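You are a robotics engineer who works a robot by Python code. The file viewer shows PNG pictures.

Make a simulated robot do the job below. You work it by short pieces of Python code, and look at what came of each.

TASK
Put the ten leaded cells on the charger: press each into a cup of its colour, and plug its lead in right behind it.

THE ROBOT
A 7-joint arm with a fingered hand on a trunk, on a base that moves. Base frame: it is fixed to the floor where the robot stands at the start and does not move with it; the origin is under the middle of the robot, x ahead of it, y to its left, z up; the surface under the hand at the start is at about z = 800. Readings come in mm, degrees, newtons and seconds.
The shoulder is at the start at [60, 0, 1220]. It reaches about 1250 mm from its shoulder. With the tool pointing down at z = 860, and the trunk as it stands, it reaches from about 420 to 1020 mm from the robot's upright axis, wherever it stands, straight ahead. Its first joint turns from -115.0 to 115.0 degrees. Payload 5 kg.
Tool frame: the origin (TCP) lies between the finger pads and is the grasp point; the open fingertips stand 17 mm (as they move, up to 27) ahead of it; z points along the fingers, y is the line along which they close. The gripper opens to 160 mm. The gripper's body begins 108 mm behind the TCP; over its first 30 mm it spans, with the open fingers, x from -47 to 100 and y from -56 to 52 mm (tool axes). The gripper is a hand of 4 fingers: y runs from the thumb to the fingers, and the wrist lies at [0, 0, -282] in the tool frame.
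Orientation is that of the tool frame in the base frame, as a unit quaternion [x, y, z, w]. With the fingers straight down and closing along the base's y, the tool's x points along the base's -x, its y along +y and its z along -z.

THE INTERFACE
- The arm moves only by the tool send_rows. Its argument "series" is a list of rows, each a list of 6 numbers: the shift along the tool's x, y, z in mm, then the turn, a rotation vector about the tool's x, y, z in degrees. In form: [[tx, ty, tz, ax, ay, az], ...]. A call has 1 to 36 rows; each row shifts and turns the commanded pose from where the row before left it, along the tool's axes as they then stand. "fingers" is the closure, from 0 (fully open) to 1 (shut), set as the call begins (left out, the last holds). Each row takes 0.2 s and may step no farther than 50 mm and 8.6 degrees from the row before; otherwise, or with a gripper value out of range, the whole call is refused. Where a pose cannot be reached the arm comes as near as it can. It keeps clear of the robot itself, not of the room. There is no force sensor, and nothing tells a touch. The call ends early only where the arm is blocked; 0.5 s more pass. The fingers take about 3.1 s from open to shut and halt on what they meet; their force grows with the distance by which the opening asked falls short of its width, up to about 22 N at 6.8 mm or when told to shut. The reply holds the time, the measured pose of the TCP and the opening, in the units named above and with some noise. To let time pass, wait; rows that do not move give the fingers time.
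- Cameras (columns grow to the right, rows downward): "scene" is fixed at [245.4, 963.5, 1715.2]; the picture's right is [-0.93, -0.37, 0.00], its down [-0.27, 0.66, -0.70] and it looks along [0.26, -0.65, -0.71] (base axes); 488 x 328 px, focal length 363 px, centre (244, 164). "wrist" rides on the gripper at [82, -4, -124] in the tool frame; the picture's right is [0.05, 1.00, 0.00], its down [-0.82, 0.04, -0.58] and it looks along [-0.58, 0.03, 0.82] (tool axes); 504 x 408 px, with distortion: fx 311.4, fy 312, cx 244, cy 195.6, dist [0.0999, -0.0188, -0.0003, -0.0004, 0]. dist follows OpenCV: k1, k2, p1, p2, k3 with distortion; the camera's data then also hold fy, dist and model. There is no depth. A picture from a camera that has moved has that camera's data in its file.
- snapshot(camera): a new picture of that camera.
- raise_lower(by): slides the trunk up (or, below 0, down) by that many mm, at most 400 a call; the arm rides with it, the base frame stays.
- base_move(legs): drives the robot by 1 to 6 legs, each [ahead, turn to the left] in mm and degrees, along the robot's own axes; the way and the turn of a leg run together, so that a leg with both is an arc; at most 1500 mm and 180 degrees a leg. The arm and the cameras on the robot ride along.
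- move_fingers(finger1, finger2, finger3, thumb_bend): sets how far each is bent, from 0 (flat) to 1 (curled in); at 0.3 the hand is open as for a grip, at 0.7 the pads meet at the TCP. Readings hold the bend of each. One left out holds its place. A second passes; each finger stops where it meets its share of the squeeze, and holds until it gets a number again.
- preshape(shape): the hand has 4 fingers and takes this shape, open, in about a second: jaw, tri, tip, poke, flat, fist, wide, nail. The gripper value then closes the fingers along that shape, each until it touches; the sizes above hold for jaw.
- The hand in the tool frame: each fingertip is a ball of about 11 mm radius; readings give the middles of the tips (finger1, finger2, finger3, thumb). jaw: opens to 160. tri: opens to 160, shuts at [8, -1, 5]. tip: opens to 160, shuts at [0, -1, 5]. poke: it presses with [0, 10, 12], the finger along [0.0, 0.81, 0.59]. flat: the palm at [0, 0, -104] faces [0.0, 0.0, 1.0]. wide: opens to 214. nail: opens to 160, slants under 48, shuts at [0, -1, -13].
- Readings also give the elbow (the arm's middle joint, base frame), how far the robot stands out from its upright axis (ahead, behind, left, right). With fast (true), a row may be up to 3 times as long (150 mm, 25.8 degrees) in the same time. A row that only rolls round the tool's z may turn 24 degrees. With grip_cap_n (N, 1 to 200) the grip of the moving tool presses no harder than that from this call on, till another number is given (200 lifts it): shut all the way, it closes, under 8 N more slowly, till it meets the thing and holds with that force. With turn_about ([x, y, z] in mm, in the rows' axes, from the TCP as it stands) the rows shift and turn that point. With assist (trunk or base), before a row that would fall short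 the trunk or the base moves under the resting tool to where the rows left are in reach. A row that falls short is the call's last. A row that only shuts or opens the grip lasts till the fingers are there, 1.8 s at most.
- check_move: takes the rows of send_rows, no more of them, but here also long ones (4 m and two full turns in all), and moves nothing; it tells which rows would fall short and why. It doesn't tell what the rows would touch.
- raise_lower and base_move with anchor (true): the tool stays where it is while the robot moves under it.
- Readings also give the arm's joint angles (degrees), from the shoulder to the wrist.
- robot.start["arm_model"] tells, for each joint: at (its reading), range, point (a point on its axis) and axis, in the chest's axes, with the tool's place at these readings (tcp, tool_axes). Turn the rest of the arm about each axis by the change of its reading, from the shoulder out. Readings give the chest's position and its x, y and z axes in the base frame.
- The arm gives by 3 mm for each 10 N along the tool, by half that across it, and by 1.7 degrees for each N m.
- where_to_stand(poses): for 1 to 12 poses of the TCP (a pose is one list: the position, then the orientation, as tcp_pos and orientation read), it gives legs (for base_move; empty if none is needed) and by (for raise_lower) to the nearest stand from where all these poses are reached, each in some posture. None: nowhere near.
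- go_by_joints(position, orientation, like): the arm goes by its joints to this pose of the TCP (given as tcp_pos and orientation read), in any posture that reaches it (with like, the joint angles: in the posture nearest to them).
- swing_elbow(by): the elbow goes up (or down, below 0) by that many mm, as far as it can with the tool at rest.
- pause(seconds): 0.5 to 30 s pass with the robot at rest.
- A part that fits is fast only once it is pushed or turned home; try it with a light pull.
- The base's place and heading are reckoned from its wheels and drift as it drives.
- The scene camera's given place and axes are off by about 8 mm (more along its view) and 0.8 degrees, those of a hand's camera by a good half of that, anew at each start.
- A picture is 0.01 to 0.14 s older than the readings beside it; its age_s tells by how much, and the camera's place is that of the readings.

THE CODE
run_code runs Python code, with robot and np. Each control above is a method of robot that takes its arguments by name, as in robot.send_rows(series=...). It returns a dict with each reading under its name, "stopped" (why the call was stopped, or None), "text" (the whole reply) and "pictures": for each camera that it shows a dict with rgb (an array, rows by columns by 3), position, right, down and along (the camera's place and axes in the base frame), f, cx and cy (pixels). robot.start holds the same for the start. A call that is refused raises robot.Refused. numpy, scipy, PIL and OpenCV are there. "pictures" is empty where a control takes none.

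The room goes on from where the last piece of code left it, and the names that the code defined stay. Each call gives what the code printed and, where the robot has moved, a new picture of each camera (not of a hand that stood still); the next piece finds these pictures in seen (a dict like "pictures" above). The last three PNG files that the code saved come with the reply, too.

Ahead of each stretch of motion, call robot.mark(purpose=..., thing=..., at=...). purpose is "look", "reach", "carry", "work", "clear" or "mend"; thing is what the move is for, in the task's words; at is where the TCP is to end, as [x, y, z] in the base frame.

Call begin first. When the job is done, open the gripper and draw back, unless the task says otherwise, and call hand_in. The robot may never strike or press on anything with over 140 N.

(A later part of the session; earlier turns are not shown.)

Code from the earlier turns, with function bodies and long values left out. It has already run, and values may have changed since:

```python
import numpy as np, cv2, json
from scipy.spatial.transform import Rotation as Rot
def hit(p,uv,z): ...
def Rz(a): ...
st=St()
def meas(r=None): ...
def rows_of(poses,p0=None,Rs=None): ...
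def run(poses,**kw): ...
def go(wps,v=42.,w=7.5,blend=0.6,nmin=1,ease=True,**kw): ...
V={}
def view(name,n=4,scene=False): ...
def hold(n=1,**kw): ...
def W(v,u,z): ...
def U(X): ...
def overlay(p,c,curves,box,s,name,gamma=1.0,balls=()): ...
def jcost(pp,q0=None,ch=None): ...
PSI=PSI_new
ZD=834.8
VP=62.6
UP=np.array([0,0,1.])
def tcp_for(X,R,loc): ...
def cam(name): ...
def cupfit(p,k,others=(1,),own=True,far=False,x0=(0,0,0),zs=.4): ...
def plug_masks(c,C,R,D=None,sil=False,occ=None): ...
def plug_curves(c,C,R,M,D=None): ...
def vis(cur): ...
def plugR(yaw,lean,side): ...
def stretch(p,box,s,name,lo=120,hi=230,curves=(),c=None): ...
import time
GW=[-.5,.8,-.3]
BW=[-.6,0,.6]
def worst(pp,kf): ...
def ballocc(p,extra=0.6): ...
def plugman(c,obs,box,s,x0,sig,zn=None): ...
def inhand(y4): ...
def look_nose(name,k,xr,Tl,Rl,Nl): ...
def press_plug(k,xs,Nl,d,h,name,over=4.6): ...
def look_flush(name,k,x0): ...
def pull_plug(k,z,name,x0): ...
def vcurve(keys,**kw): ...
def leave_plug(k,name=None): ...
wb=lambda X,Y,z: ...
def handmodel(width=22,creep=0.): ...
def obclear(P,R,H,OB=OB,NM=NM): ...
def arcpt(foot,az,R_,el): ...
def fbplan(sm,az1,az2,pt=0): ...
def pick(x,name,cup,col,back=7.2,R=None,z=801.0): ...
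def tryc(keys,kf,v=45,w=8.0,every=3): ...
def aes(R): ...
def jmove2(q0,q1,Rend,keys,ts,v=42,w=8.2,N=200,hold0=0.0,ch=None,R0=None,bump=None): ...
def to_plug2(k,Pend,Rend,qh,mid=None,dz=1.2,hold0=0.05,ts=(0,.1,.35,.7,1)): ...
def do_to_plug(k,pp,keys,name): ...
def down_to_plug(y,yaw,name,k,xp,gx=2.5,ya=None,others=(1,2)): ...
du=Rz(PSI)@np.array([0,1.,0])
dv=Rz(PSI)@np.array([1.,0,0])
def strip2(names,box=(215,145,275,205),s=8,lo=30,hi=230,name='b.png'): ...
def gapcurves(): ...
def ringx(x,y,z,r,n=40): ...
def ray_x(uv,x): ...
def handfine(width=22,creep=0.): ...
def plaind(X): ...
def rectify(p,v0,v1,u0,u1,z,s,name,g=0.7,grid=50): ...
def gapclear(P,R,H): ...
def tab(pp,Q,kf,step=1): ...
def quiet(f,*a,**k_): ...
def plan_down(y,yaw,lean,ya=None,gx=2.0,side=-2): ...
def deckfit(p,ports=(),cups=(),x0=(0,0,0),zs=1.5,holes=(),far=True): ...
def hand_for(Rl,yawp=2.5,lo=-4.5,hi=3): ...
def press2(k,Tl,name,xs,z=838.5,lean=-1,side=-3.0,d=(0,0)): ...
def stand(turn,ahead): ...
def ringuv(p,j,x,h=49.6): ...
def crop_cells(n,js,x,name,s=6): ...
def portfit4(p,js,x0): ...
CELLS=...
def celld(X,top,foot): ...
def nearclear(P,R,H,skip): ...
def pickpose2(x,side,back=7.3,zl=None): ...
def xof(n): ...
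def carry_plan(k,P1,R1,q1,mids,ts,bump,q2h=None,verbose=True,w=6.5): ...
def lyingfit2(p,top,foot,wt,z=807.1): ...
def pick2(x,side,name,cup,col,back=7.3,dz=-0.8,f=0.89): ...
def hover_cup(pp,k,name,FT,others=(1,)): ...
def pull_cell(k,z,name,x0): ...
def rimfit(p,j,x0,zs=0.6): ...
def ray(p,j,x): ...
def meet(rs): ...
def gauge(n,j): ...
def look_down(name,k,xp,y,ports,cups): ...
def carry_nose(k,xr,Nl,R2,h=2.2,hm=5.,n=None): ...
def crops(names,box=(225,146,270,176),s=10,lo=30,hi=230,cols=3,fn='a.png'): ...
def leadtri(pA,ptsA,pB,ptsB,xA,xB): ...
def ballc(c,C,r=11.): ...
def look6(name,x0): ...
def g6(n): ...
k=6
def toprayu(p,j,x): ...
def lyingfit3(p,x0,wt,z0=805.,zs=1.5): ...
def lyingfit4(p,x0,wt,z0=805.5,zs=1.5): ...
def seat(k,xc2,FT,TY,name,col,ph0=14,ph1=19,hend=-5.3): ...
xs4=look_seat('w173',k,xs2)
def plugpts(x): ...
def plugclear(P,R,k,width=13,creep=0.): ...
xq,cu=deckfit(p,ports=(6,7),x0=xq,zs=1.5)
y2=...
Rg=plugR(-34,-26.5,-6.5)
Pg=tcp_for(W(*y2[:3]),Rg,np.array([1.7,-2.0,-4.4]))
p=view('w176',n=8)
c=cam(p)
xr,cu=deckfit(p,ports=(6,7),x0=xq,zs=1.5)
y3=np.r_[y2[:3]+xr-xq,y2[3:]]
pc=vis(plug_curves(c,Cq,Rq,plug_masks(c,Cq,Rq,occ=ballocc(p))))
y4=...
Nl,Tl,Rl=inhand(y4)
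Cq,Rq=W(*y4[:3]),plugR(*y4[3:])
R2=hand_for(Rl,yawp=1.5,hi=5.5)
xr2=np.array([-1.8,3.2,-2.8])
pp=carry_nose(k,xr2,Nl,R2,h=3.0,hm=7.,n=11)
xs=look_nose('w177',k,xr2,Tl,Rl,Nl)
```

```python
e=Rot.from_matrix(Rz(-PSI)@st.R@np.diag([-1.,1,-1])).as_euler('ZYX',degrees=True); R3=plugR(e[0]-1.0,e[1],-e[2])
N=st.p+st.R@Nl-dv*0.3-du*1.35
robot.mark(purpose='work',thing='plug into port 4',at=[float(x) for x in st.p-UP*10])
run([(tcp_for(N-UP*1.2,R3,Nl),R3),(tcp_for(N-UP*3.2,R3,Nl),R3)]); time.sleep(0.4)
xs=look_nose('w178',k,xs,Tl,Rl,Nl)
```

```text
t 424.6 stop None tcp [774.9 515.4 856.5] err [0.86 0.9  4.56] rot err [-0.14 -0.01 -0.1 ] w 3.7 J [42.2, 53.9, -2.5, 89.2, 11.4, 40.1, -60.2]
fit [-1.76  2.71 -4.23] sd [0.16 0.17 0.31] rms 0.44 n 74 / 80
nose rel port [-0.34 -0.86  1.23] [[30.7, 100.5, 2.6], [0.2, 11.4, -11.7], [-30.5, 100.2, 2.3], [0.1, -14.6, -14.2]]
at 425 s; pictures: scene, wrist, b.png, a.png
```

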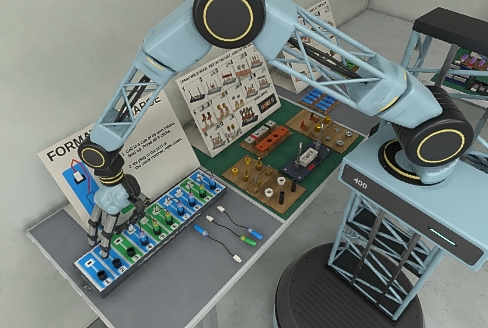

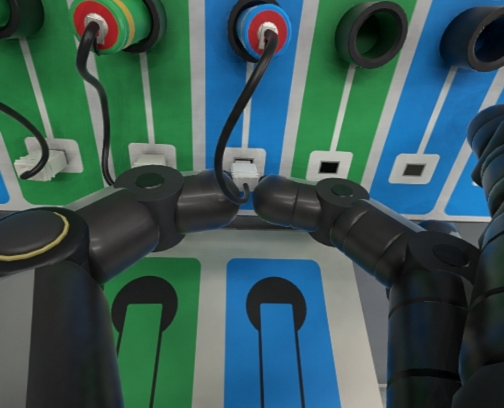

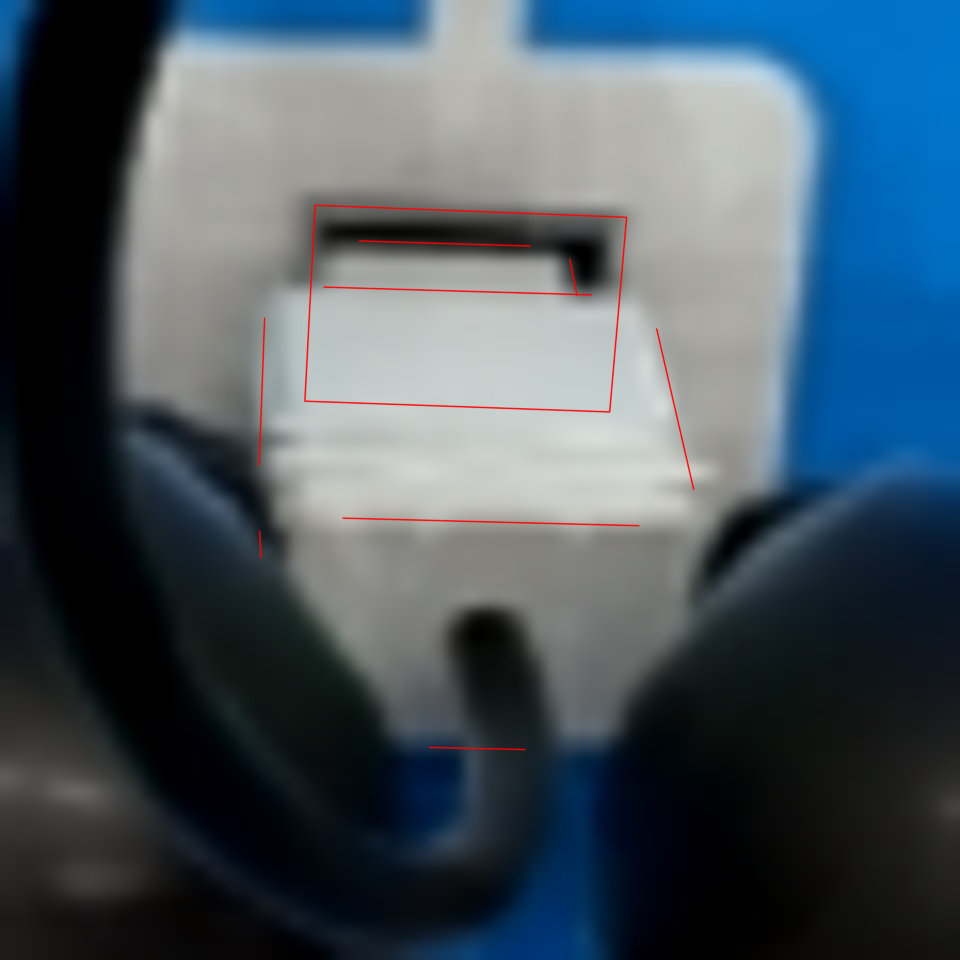

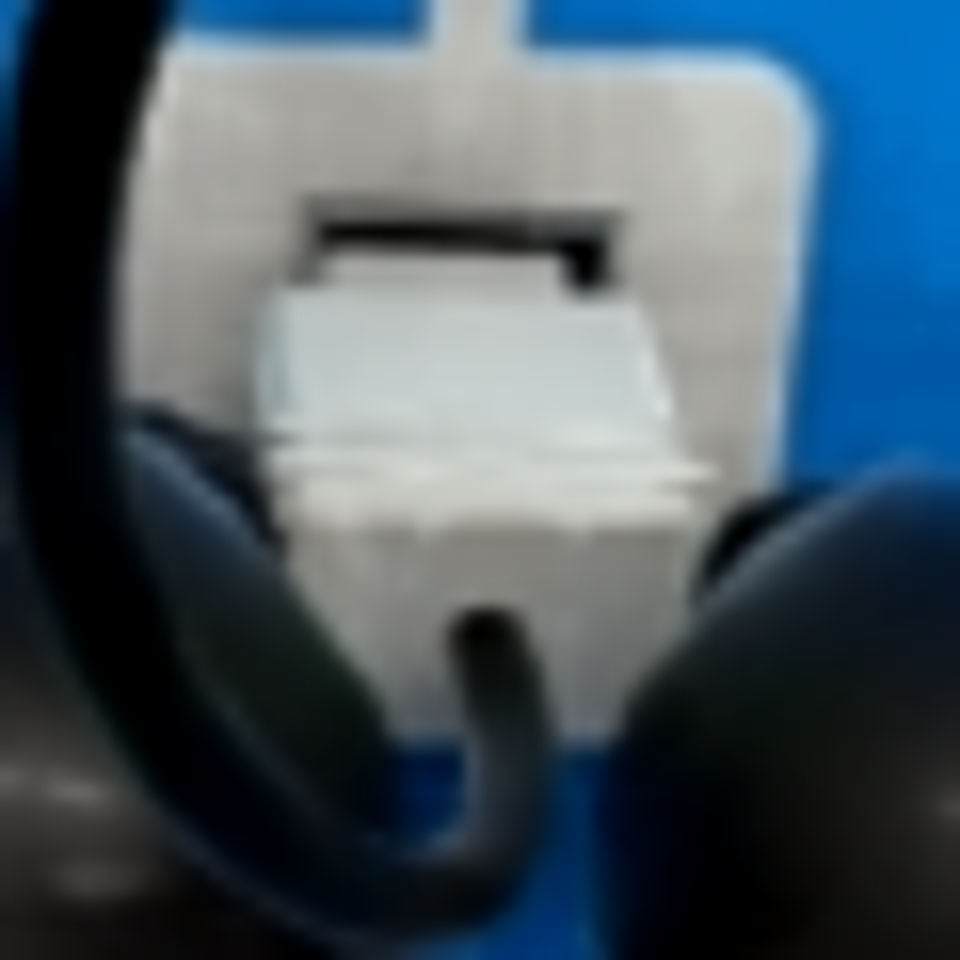

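```python
d=dv*0.3+du*0.6
run([(st.p+d-UP*0.8,st.R),(st.p+d-UP*2.2,st.R),(st.p+d-UP*3.3,st.R),(st.p+d-UP*4.2,st.R)],fingers=1.0,grip_cap_n=12); time.sleep(0.4)
xs=look_nose('w179',k,xs,Tl,Rl,Nl); print(U(meas()[0])-U(st.p))
```

```text
t 425.6 stop None tcp [774.7 516.5 853.4] err [0.18 1.52 5.66] rot err [-0.14 -0.01 -0.1 ] w 3.0 J [42.1, 54.2, -2.5, 89.0, 11.4, 40.1, -60.2]
fit [-1.46  2.83 -5.52] sd [0.16 0.18 0.32] rms 0.47 n 70 / 80
nose rel port [-0.34 -0.38 -1.68] [[30.0, 96.3, 3.4], [0.2, 11.4, -11.7], [-29.8, 94.8, 3.8], [0.1, -14.6, -14.2]]
[-0.3   1.5   5.66]
at 426 s; pictures: scene, wrist, b.png, a.png
```

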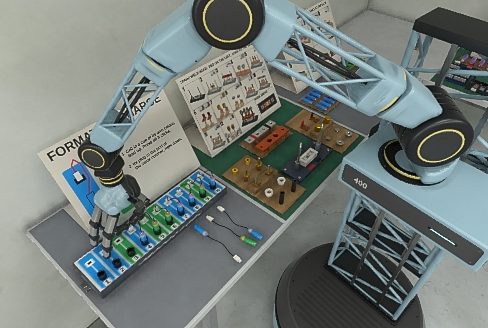

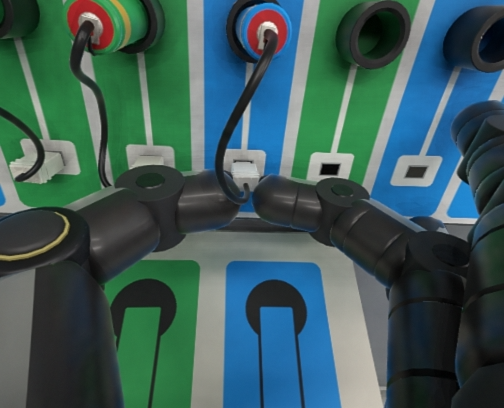

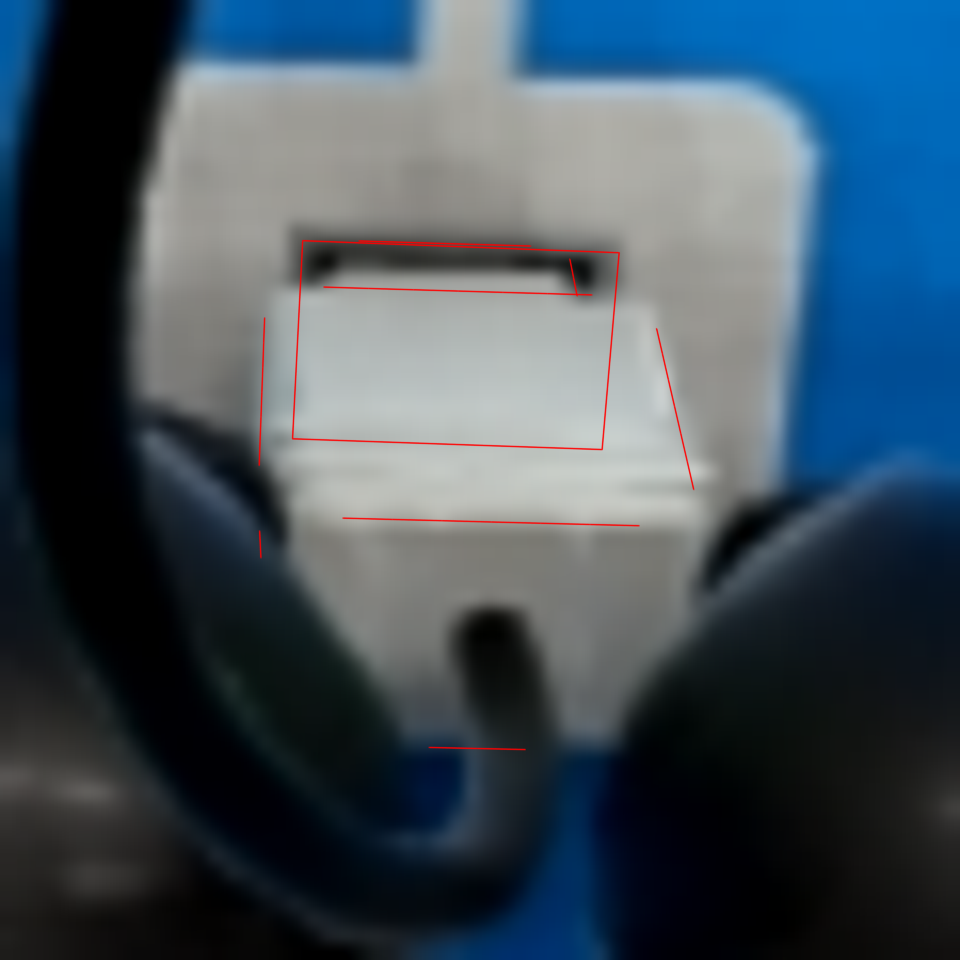

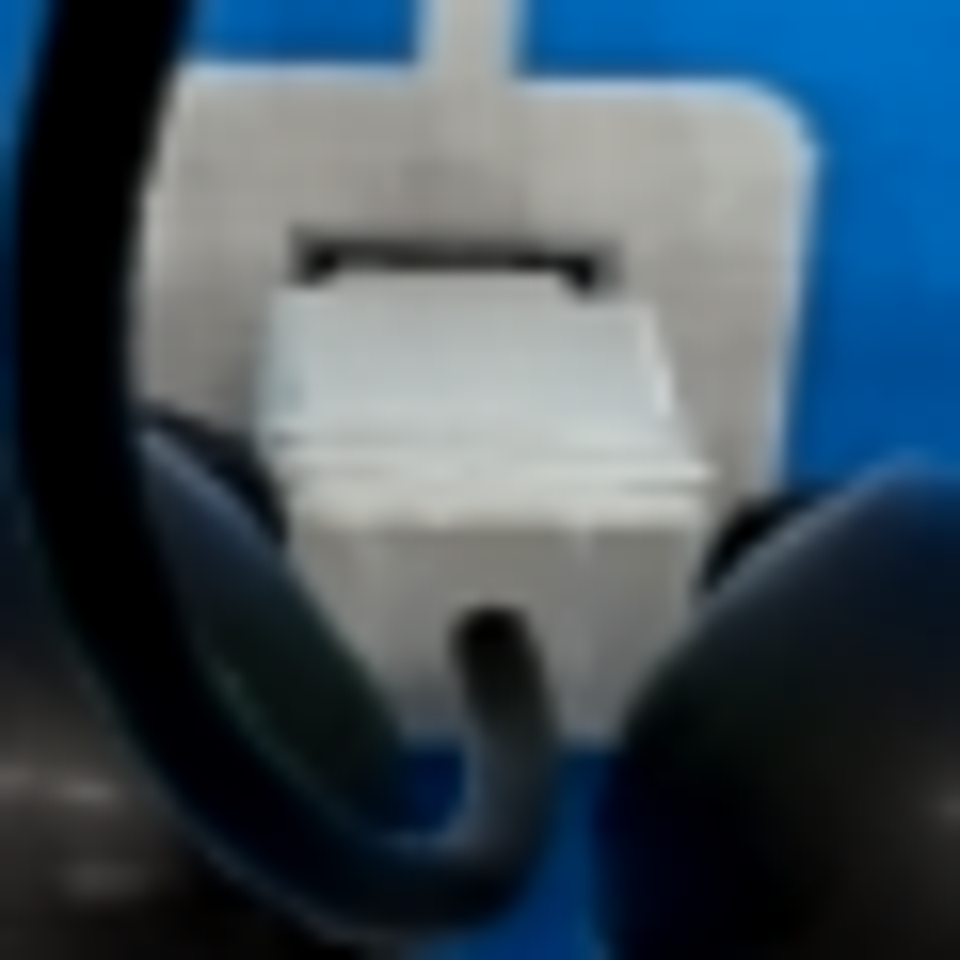

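```python
x5=press2(k,Tl,'w180',xs,z=836.3,lean=1,d=(0.7,0.3))
```

```text
t 426.8 stop None tcp [775.9 515.4 846.2] err [0.35 0.4  9.9 ] rot err [ 0.27  0.12 -0.13] w 3.7 J [40.3, 53.6, -3.8, 91.7, 10.6, 34.4, -58.9]
fit [-2.29  2.82 -9.14] sd [0.17 0.17 0.27] rms 0.54 n 74 / 80
true tcp z 845.4403017750898 [[30.0, 96.3, 3.4], [0.5, 11.7, -12.1], [-29.8, 94.8, 3.8], [0.1, -14.6, -14.2]]
[0.21 0.49 9.9 ]
at 427 s; pictures: scene, wrist, a.png
```

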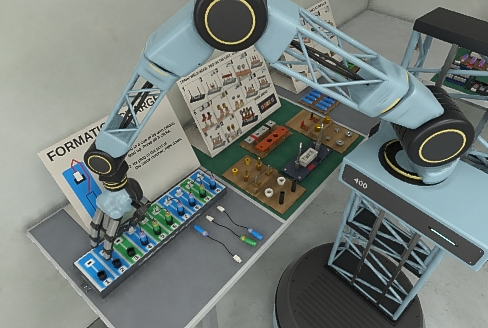

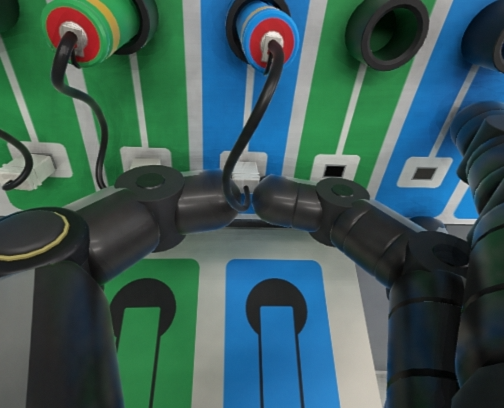

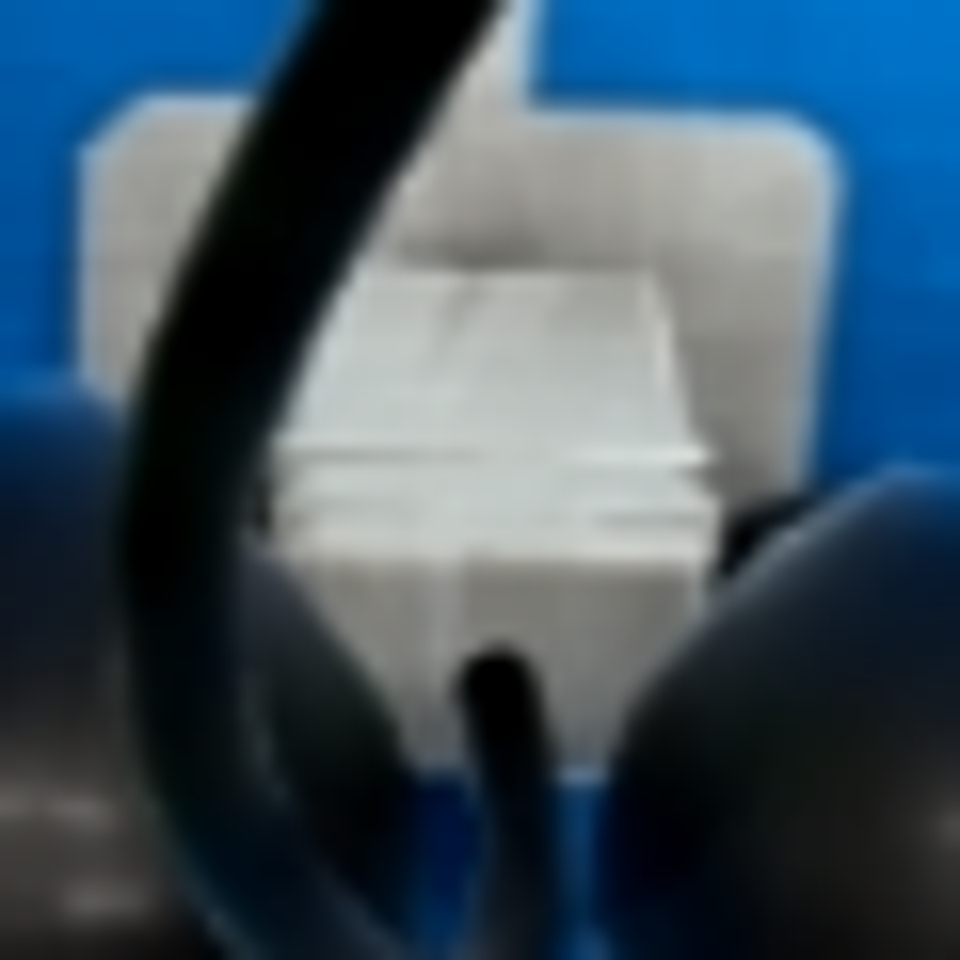

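```python
x6=pull_plug(k,845.5,'w181',x5+[0,0,6.5]); print(U(meas()[0])-U(st.p))
xx=quiet(deckfit,V['w181'],ports=(7,8),cups=(7,),x0=x6,zs=2.0)[0]
x173=quiet(cupfit,V['w173'],6,others=(),zs=1.0,x0=xs4)[0]
print('cell 4',meet([toprayu(V['w173'],6,x173),toprayu(V['w181'],6,xx)]),'cell 5',meet([toprayu(V['w173'],5,x173),toprayu(V['w181'],5,xx)]))
```

```text
t 427.8 stop None tcp [775.9 516.2 847.4] err [0.35 1.2  1.9 ] rot err [ 0.18  0.25 -0.24] w 2.1 J [40.4, 53.2, -3.7, 92.1, 10.7, 34.3, -59.0]
fit [-0.94  2.43 -2.46] sd [0.18 0.18 0.29] rms 0.54 n 72 / 80
true tcp z 847.958025370023 [[30.0, 96.3, 3.4], [-0.1, 11.7, -11.3], [-29.8, 94.8, 3.8], [0.3, -14.8, -13.7]]
[-0.04  1.25  1.9 ]
cell 4 (array([-0.67,  0.07, 49.61]), [0.07, 0.07]) cell 5 (array([ 0.84, -0.48, 49.8 ]), [0.13, 0.13])
at 428 s; pictures: scene, wrist, a.png
```

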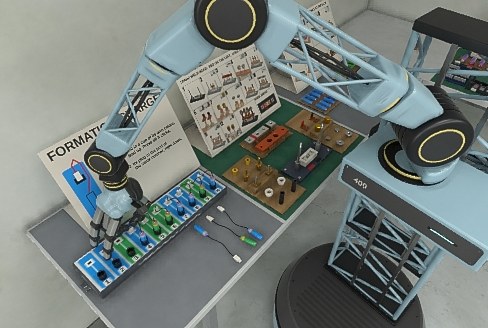

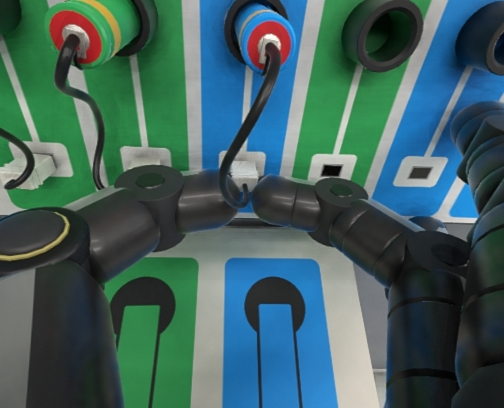

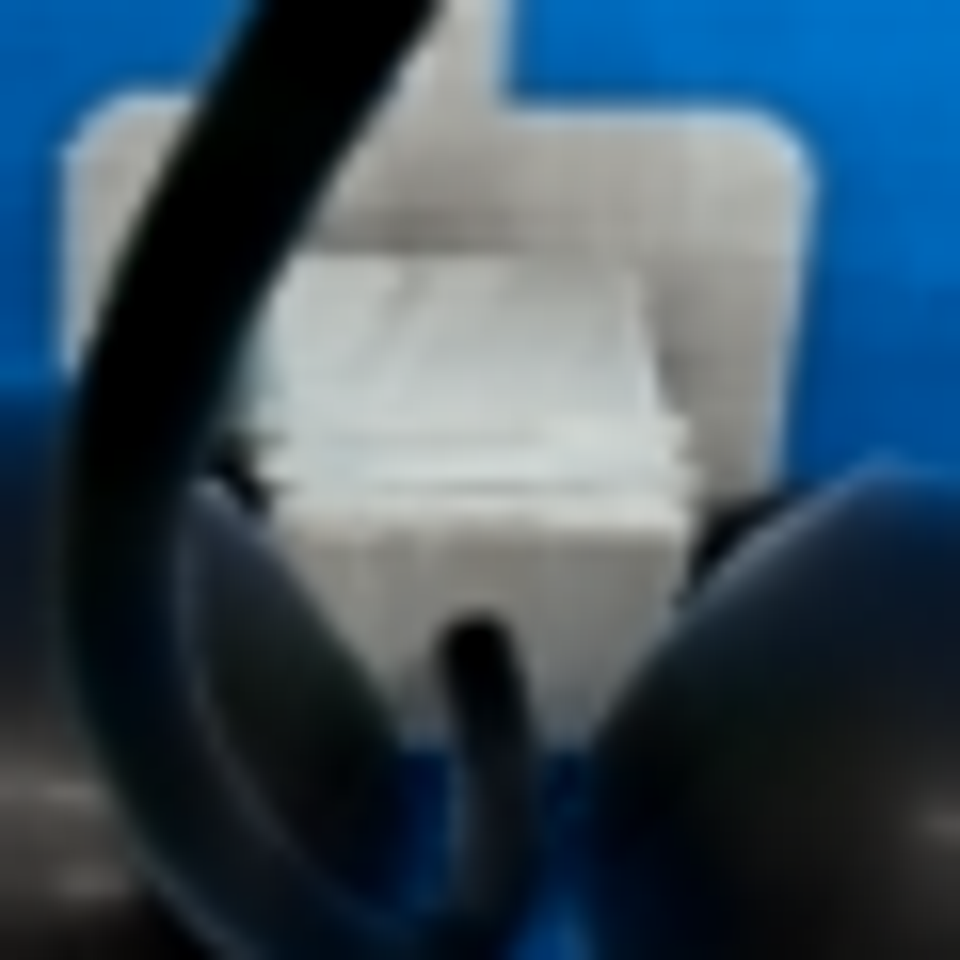

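```python
p=V['w165']; c=cam(p)
xC,cuC=lyingfit4(p,[*U(hit(c,np.array([424.,144.5]),803))[:2],9],GW,z0=803,zs=0.3)
xB,cuB=lyingfit4(p,[*U(hit(c,np.array([483.,141.5]),803))[:2],1],BW,z0=803,zs=0.3)
overlay(p,c,cuC+cuB,(380,120,504,230),8,'a.png',0.7); print(xC,xB)
def ends(x): return ((x[0],x[1]),(x[0]-49.5*np.cos(np.radians(x[2])),x[1]-49.5*np.sin(np.radians(x[2]))))
print(ends(xC),ends(xB))
```

```text
fit [-182.28   71.57   10.74  802.89] sd [0.2  0.34 0.28 0.32] rms 0.17 n 43 / 56
fit [-181.69   34.89    0.87  803.26] sd [0.24 0.5  0.33 0.34] rms 0.27 n 54 / 56
[-182.28   71.57   10.74  802.89] [-181.69   34.89    0.87  803.26]
((np.float64(-182.2836355328593), np.float64(71.5735140612015)), (np.float64(-230.91673890011032), np.float64(62.35010596710315))) ((np.float64(-181.68829604638782), np.float64(34.89155328174448)), (np.float64(-231.1826448438004), np.float64(34.143597988919645)))
at 428 s; pictures: a.png
```

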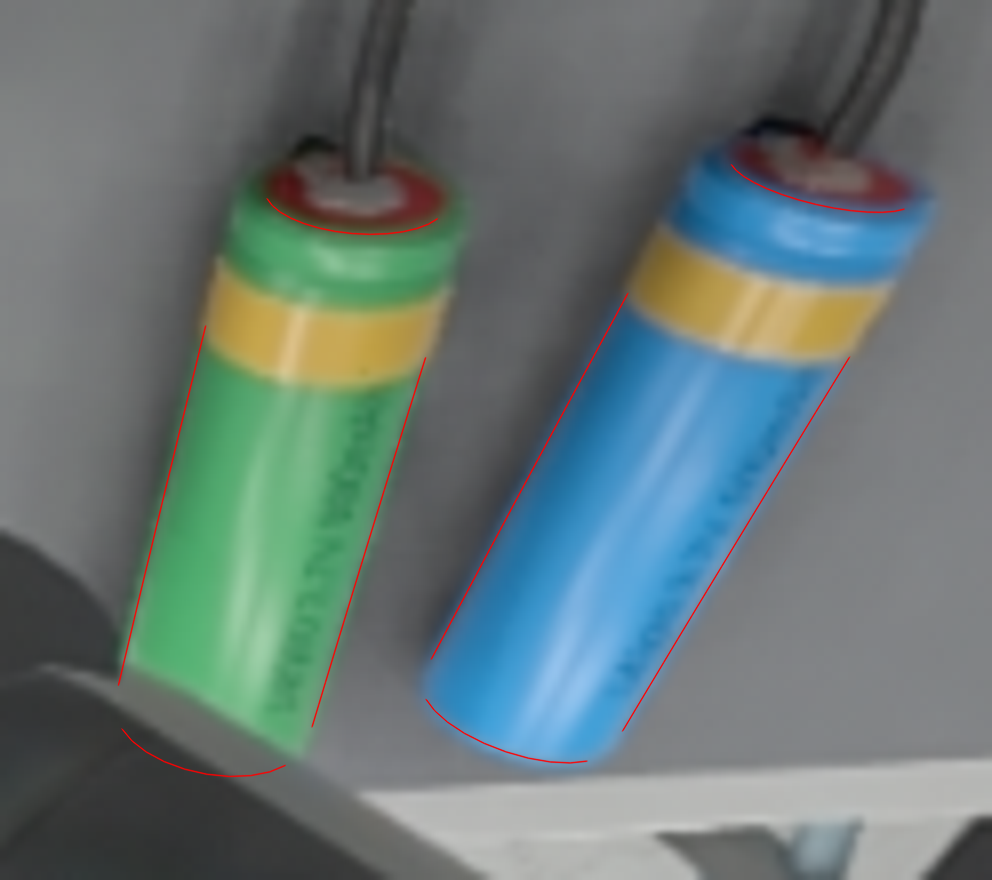

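```python
CELLS.pop('F',None); CELLS.pop('E',None); CELLS['C']=ends(xC); CELLS['B']=ends(xB)
for sd in (10,12,13,14,15):
    for w in (17,8):
        P,R=pickpose2(xC[:3],sd,back=5.5,zl=-3.0); print(sd,w,nearclear(P,R,handfine(w,0 if w>10 else 1),('C',)))
```

```text
10 17 {'D': 84.1, 'B': 0.6, 'table': 5.0, 'spare': 28.9, 'post': 38.6, 'ring': 50.6, 'board': 28.3, 'deck': 94.2}
10 8 {'D': 84.1, 'B': 2.0, 'table': 5.7, 'spare': 6.1, 'post': 63.6, 'ring': 73.8, 'board': 36.7, 'deck': 98.1}
12 17 {'D': 84.1, 'B': 1.8, 'table': 3.4, 'spare': 33.1, 'post': 39.8, 'ring': 52.9, 'board': 32.6, 'deck': 94.6}
12 8 {'D': 84.1, 'B': 3.0, 'table': 4.3, 'spare': 9.5, 'post': 64.0, 'ring': 74.2, 'board': 37.9, 'deck': 98.2}
13 17 {'D': 84.1, 'B': 2.4, 'table': 2.7, 'spare': 35.2, 'post': 40.5, 'ring': 54.2, 'board': 34.7, 'deck': 94.8}
13 8 {'D': 84.1, 'B': 3.5, 'table': 3.6, 'spare': 11.2, 'post': 64.3, 'ring': 74.4, 'board': 38.6, 'deck': 98.3}
14 17 {'D': 84.1, 'B': 2.9, 'table': 1.9, 'spare': 37.3, 'post': 41.2, 'ring': 55.6, 'board': 36.9, 'deck': 95.2}
14 8 {'D': 84.1, 'B': 4.1, 'table': 2.9, 'spare': 12.8, 'post': 64.5, 'ring': 74.7, 'board': 39.4, 'deck': 98.3}
15 17 {'D': 84.1, 'B': 3.4, 'table': 1.2, 'spare': 39.4, 'post': 41.9, 'ring': 57.0, 'board': 39.0, 'deck': 95.5}
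15 8 {'D': 84.1, 'B': 4.6, 'table': 2.2, 'spare': 14.5, 'post': 64.9, 'ring': 75.0, 'board': 40.3, 'deck': 98.4}
at 428 s; pictures: none, as the robot has not moved
```

```python
leave_plug(k,'w182'); stretch(V['w182'],(215,145,275,205),16,'a.png',30,230)
k=7; side=12.5
Pg,Rg=pickpose2(xC[:3],side,back=5.5); g=U(Pg); a=U(st.p)
e=Rot.from_matrix(Rz(-PSI)@st.R@np.diag([-1.,1,-1])).as_euler('ZYX',degrees=True); print(a,e)
keys=[[*a,180+e[0],3,1],[a[0]+2,a[1]-3,885,180,2.5,0],[a[0]-4,a[1]-6,920,172,2,0],[-50,215,945,98,5,0],[-160,96,890,xC[2]+14,side,0],[g[0],g[1],g[2]+26,xC[2],side,0]]
pp=vcurve(keys,v=45,w=8.3); cst,E,Q=jcost(pp); print(len(pp),round(cst),E,np.round(Q[-1]),worst(pp[3:],6))
tab(pp,Q,6); print(np.round(rows_of(pp)[0],1))
print(robot.check_move(series=rows_of(pp))['text'][:200])
```

```text
t 429.4 stop None tcp [775.9 518.8 848.9] err [0.35 3.8  3.4 ] rot err [-0.07  0.17 -0.25] w 23.2 J [40.4, 53.2, -3.5, 92.0, 10.8, 34.3, -59.1]
[ 62.95 280.42 845.5 ] [0.6 1.  3. ]
23 1439 0.0003418240295440409 [ -1.  52. -39. 135.  64.  23.  70.] {'sign': (69, 1), 'b2': (265, 16), 'b3': (659, 19), 'leads': (12, 0), 'cups': (82, 0), 'deck': (95, 0), 'table': (26, 19), 'posts': (198, 19)}
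0 [ 65. 279. 863.] [ 40.  52.  -4.  93.  10.  34. -58.] el 0 sig -3 azx 180 -19 leads
1 [ 63. 276. 907.] [ 38.  48.  -7.  94.  11.  37. -55.] el 0 sig -2 azx 177 -9 leads
2 [ 56. 273. 923.] [ 36.  46.  -9.  95.  13.  38. -48.] el 0 sig -2 azx 169 7 leads
3 [ 47. 268. 928.] [ 34.  45. -11.  97.  15.  37. -41.] el 0 sig -2 azx 160 12 leads
4 [ 36. 263. 933.] [ 32.  44. -13. 100.  17.  36. -34.] el 0 sig -2 azx 152 17 leads
5 [ 24. 257. 937.] [ 30.  43. -15. 102.  19.  35. -28.] el 0 sig -3 azx 144 21 leads
6 [ 11. 251. 940.] [ 28.  42. -18. 105.  21.  34. -21.] el 0 sig -3 azx 136 24 leads
7 [ -2. 244. 942.] [ 25.  41. -20. 107.  24.  33. -14.] el 0 sig -3 azx 128 26 leads
8 [-16. 237. 944.] [ 22.  40. -22. 110.  26.  31.  -8.] el 0 sig -4 azx 119 28 leads
9 [-29. 229. 944.] [ 20.  39. -25. 112.  28.  30.  -1.] el 0 sig -4 azx 111 29 leads
10 [-42. 220. 945.] [ 17.  38. -27. 115.  30.  29.   6.] el 0 sig -5 azx 103 32 leads
11 [-55. 212. 945.] [ 14.  38. -30. 117.  32.  28.  13.] el 0 sig -5 azx 95 37 leads
12 [-66. 201. 944.] [ 10.  38. -33. 119.  34.  27.  20.] el 0 sig -6 azx 87 43 leads
13 [-78. 190. 941.] [  7.  38. -35. 122.  36.  26.  27.] el 0 sig -7 azx 79 42 leads
14 [-90. 178. 937.] [  4.  39. -38. 124.  38.  26.  33.] el 0 sig -8 azx 70 41 leads
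15 [-101.  164.  932.] [  1.  40. -41. 126.  40.  25.  40.] el 0 sig -9 azx 62 38 leads
16 [-113.  150.  926.] [ -2.  41. -43. 127.  42.  25.  47.] el 0 sig -10 azx 54 34 leads
17 [-125.  136.  918.] [ -5.  43. -45. 129.  44.  26.  53.] el 0 sig -11 azx 46 29 leads
18 [-138.  120.  908.] [ -6.  44. -47. 130.  47.  26.  59.] el 0 sig -12 azx 38 34 leads
19 [-152.  105.  897.] [ -7.  46. -47. 132.  50.  27.  65.] el 0 sig -12 azx 30 51 leads
20 [-166.   90.  881.] [ -7.  48. -46. 133.  54.  27.  69.] el 0 sig -12 azx 21 76 leads
21 [-181.   74.  844.] [ -3.  50. -41. 134.  61.  24.  70.] el 0 sig -12 azx 14 42 table
22 [-187.   67.  829.] [ -1.  52. -39. 135.  64.  23.  70.] el 0 sig -12 azx 11 26 table
[ -1.2  -0.4 -17.7   0.2  -0.6   0.1]
every row is in reach
fingertips at the last pose, as now bent (base frame): [[487.0, 271.0, 872.0], [469.0, 373.0, 847.0], [427.0, 278.0, 873.0], [475.0, 419.0, 839.0]]
at 429 s; pictures: scene, wrist, a.png
```

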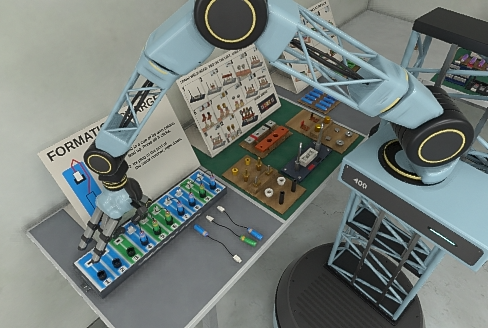

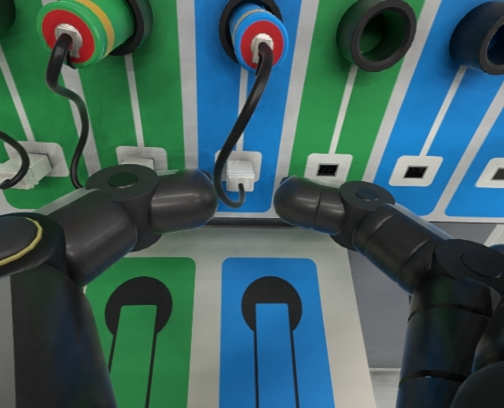

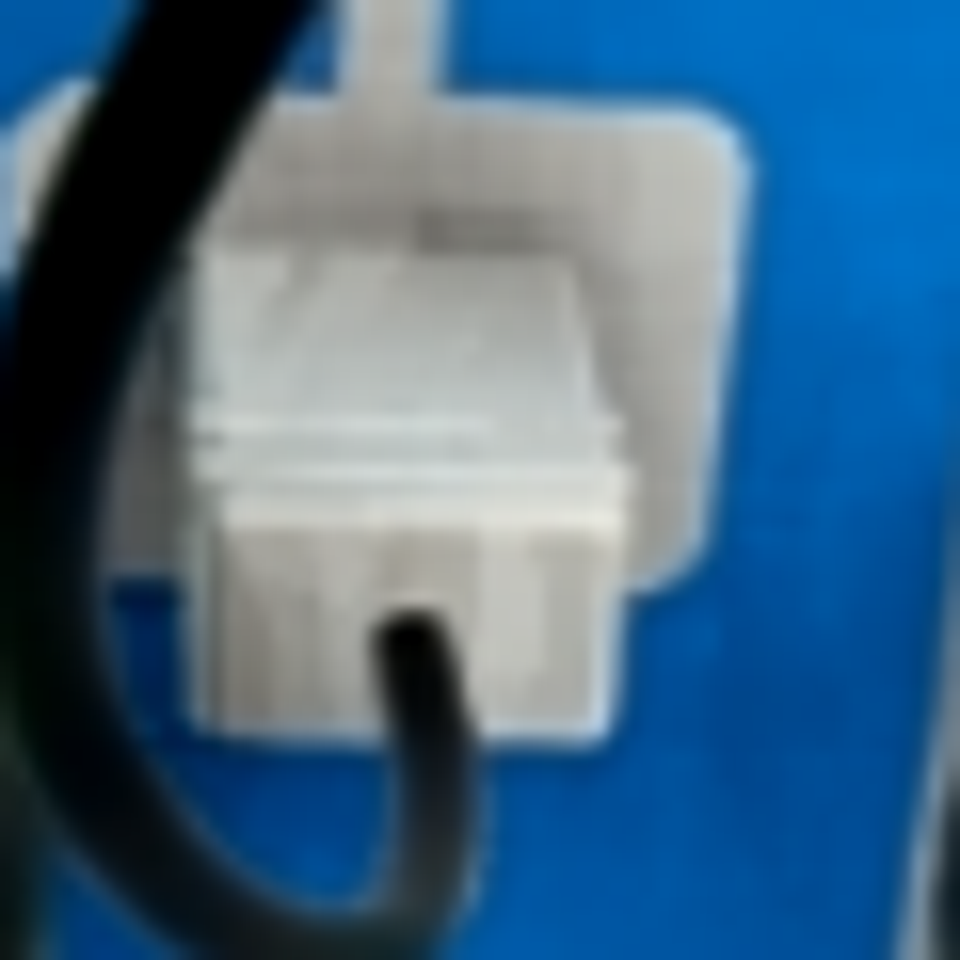

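```python
print([j['range'] for j in robot.start['arm_model']['joints']] if 'joints' in robot.start['arm_model'] else robot.start['arm_model'])
keys=[[*a,180+e[0],3,1],[a[0]+2,a[1]-5,885,180,2.5,0],[a[0]-4,a[1]-8,920,172,2,0],[-50,215,945,98,5,0],[-160,96,890,xC[2]+14,side,0],[g[0],g[1],g[2]+26,xC[2],side,0]]
pp=vcurve(keys,v=45,w=8.3); cst,E,Q=jcost(pp); qC=Q[-1]
for mids in ([(-165,100,888),(-122,215,960),(-50,315,972)],[(-160,95,888),(-115,200,962),(-55,310,972)]):
  for b in ([0,0,0,0,-10,-12,-5],[0,0,0,0,-10,-12,0]):
    pc_,Qc=carry_plan(k,pp[-1][0],Rg,qC,mids,[0,.16,.48,.8,1],b,q2h=[-15,78,-38,100,114,-55,74])
tab(pc_,Qc,6)
```

```text
{'at': [-5.7, 22.38, 7.12, 119.42, -4.45, 38.43, -74.22], 'range': [[-112.0, 112.0], [-18.0, 155.0], [-147.0, 147.0], [2.0, 147.0], [-164.0, 164.0], [-115.0, 115.0], [-172.0, 172.0]], 'point': [[59.9, -0.1, -99.9], [59.9, -0.1, 0.1], [116.6, 5.5, 138.6], [287.9, 28.0, 445.4], [409.5, 58.8, 356.6], [597.1, 111.5, 111.2], [597.1, 111.4, 41.2]], 'axis': [[0.0001, 0.0001, -1.0], [-0.0993, 0.9951, 0.0001], [0.3788, 0.0377, 0.9247], [-0.2126, 0.976, 0.0473], [0.5984, 0.1683, -0.7833], [-0.272, 0.9623, -0.001], [0.0004, -0.0009, -1.0]], 'slides': [False, False, False, False, False, False, False], 'tcp': [597.2, 111.3, -170.5], 'tool_axes': [[-1.0, 0.0, -0.0004], [0.0, 1.0, -0.0009], [0.0004, -0.0009, -1.0]]}
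[0, 0, 0, 0, -10, -12, -5] 19 1014 0.0 J4 140.0 step 6.0 end [-18.  79. -40.  97. 118. -57.  67.] sig -72.0 -12.0 at76 -64.0
[0, 0, 0, 0, -10, -12, 0] 18 1047 0.0 J4 140.0 step 7.0 end [-16.  78. -38.  97. 116. -58.  68.] sig -67.0 -12.0 at76 -58.0
[0, 0, 0, 0, -10, -12, -5] 19 1014 0.0 J4 141.0 step 6.0 end [-17.  78. -39.  97. 117. -57.  68.] sig -74.0 -12.0 at76 -69.0
[0, 0, 0, 0, -10, -12, 0] 18 1051 0.0 J4 141.0 step 7.0 end [-16.  77. -38.  97. 116. -59.  69.] sig -69.0 -12.0 at76 -59.0
0 [-183.   70.  838.] [ -2.  50. -39. 136.  65.  21.  70.] el 2 sig -12 azx 11 36 table
1 [-173.   79.  861.] [ -5.  47. -40. 138.  67.  14.  69.] el 9 sig -12 azx 12 58 table
2 [-164.   90.  880.] [ -7.  44. -40. 139.  69.   8.  68.] el 15 sig -12 azx 14 78 table
3 [-155.  102.  897.] [ -9.  42. -39. 140.  71.   1.  67.] el 20 sig -14 azx 17 93 table
4 [-147.  118.  913.] [-12.  41. -38. 141.  71.  -6.  68.] el 26 sig -15 azx 19 97 leads
5 [-140.  136.  929.] [-15.  41. -38. 140.  72. -11.  69.] el 32 sig -17 azx 22 104 leads
6 [-133.  155.  943.] [-18.  42. -39. 140.  73. -17.  70.] el 37 sig -20 azx 26 113 leads
7 [-125.  176.  954.] [-21.  45. -39. 138.  75. -21.  70.] el 43 sig -24 azx 30 121 leads
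8 [-117.  195.  961.] [-24.  48. -40. 136.  78. -26.  70.] el 48 sig -29 azx 34 117 leads
9 [-108.  215.  964.] [-26.  52. -40. 134.  81. -30.  70.] el 53 sig -35 azx 40 112 leads
10 [-99. 240. 967.] [-27.  57. -40. 130.  85. -34.  70.] el 58 sig -42 azx 46 106 leads
11 [-88. 267. 969.] [-28.  61. -40. 126.  89. -38.  69.] el 63 sig -48 azx 51 96 leads
12 [-76. 291. 971.] [-27.  65. -40. 121.  94. -42.  69.] el 69 sig -54 azx 55 89 leads
13 [-61. 307. 972.] [-26.  68. -40. 116.  99. -46.  69.] el 74 sig -59 azx 56 78 leads
14 [-44. 314. 970.] [-23.  70. -40. 111. 104. -49.  68.] el 79 sig -63 azx 57 65 leads
15 [-26. 318. 958.] [-21.  73. -39. 105. 109. -53.  68.] el 84 sig -69 azx 58 45 leads
16 [ -7. 320. 942.] [-18.  76. -38. 100. 114. -57.  68.] el 88 sig -75 azx 60 23 leads
17 [  0. 320. 935.] [-16.  77. -38.  97. 116. -59.  69.] el 90 sig -27 azx 10 14 leads
at 429 s; pictures: none, as the robot has not moved
```

```python
assert 'every row is in reach' in robot.check_move(series=rows_of(pp))['text']
robot.mark(purpose='reach',thing='green cell for cup 3',at=[float(x) for x in Pg])
run(pp); time.sleep(0.5)
p=view('w183',n=6,scene=True); c=cam(p)
x,cu=lyingfit2(p,*CELLS['C'],GW,z=803); print(x)
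x4,cu=lyingfit4(p,x,GW,z0=803.5); print(x4)
overlay(p,c,cu,(140,60,380,280),4,'a.png',0.7)
```

```text
t 434.6 stop None tcp [473.2 390.8 831.2] err [1.49 0.8  2.58] rot err [ 0.09  0.24 -0.17] w 23.8 J [-1.8, 51.4, -39.7, 134.9, 64.4, 23.4, 70.1]
fit [-183.26   73.97   10.42] sd [0.16 0.24 0.43] rms 0.41 n 30 / 52
[-183.26   73.97   10.42]
fit [-183.24   74.     10.48  802.91] sd [0.29 0.2  0.23 0.47] rms 0.22 n 41 / 56
[-183.24   74.     10.48  802.91]
at 435 s; pictures: scene, wrist, a.png
```

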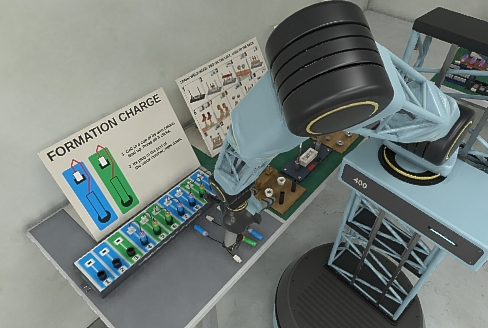

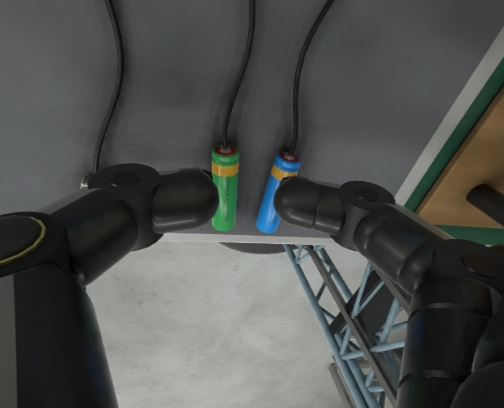

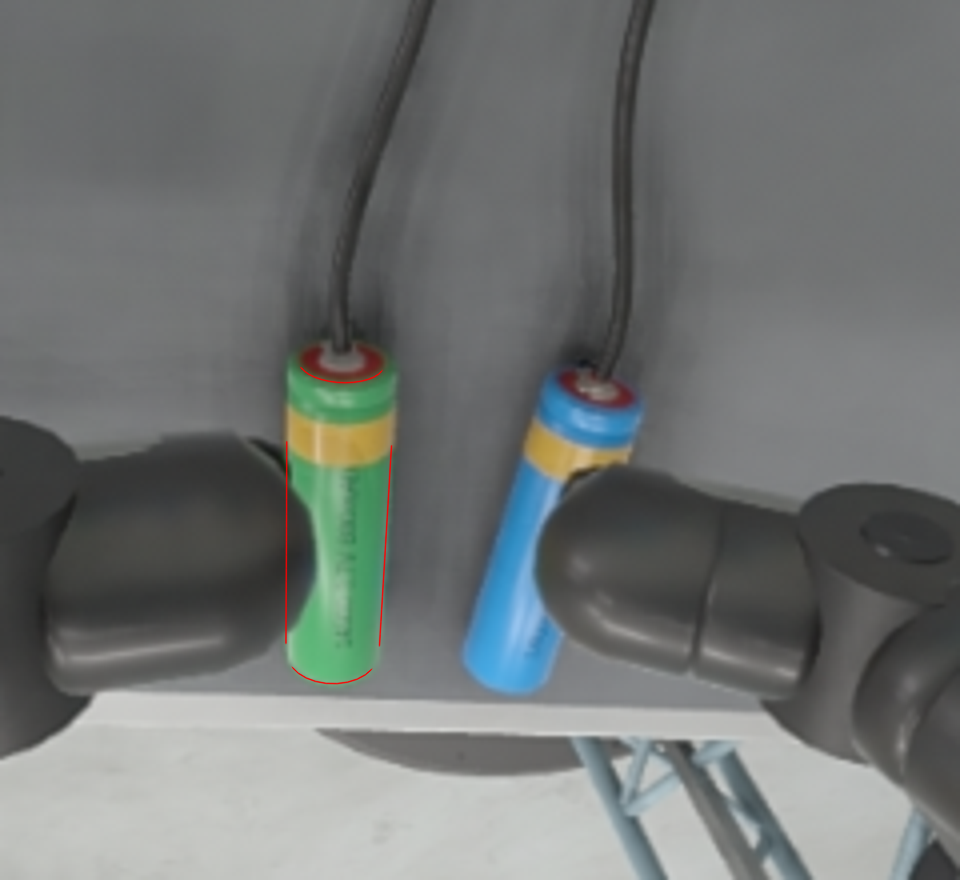

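```python
x=np.array([-183.24,74.2,10.5])
y=pick2(x,12.5,'w184',3,'green',back=5.7,dz=-2.2); print(y)
```

```text
t 436.1 stop None tcp [472.  394.7 802.5] err [0.59 1.86 2.08] rot err [0.31 0.11 0.04] w 16.6 J [1.5, 53.5, -35.3, 133.8, 68.5, 20.6, 67.4]
t 437.4 stop None tcp [470.2 394.2 802.1] err [-1.21  1.36  1.68] rot err [0.07 0.02 0.03] w 7.6 J [1.3, 53.7, -35.3, 133.8, 68.4, 20.7, 67.6]
t 438.5 stop None tcp [471.7 393.5 826.9] err [0.29 0.66 2.48] rot err [0.07 0.02 0.03] w 6.8 J [-1.5, 51.7, -39.0, 134.7, 64.6, 23.2, 70.6]
fit [-42.59  -1.46  -2.72  -0.     0.01] sd [0.5  0.23 0.58 0.   0.01] rms 0.25 n 55 / 68
[[30.1, 109.9, -2.5], [0.4, 13.1, -12.3], [-30.1, 103.7, 0.8], [-0.3, -16.6, -13.9]]
[-42.59  -1.46  -2.72  -0.     0.01]
at 438 s; pictures: scene, wrist, a.png
```

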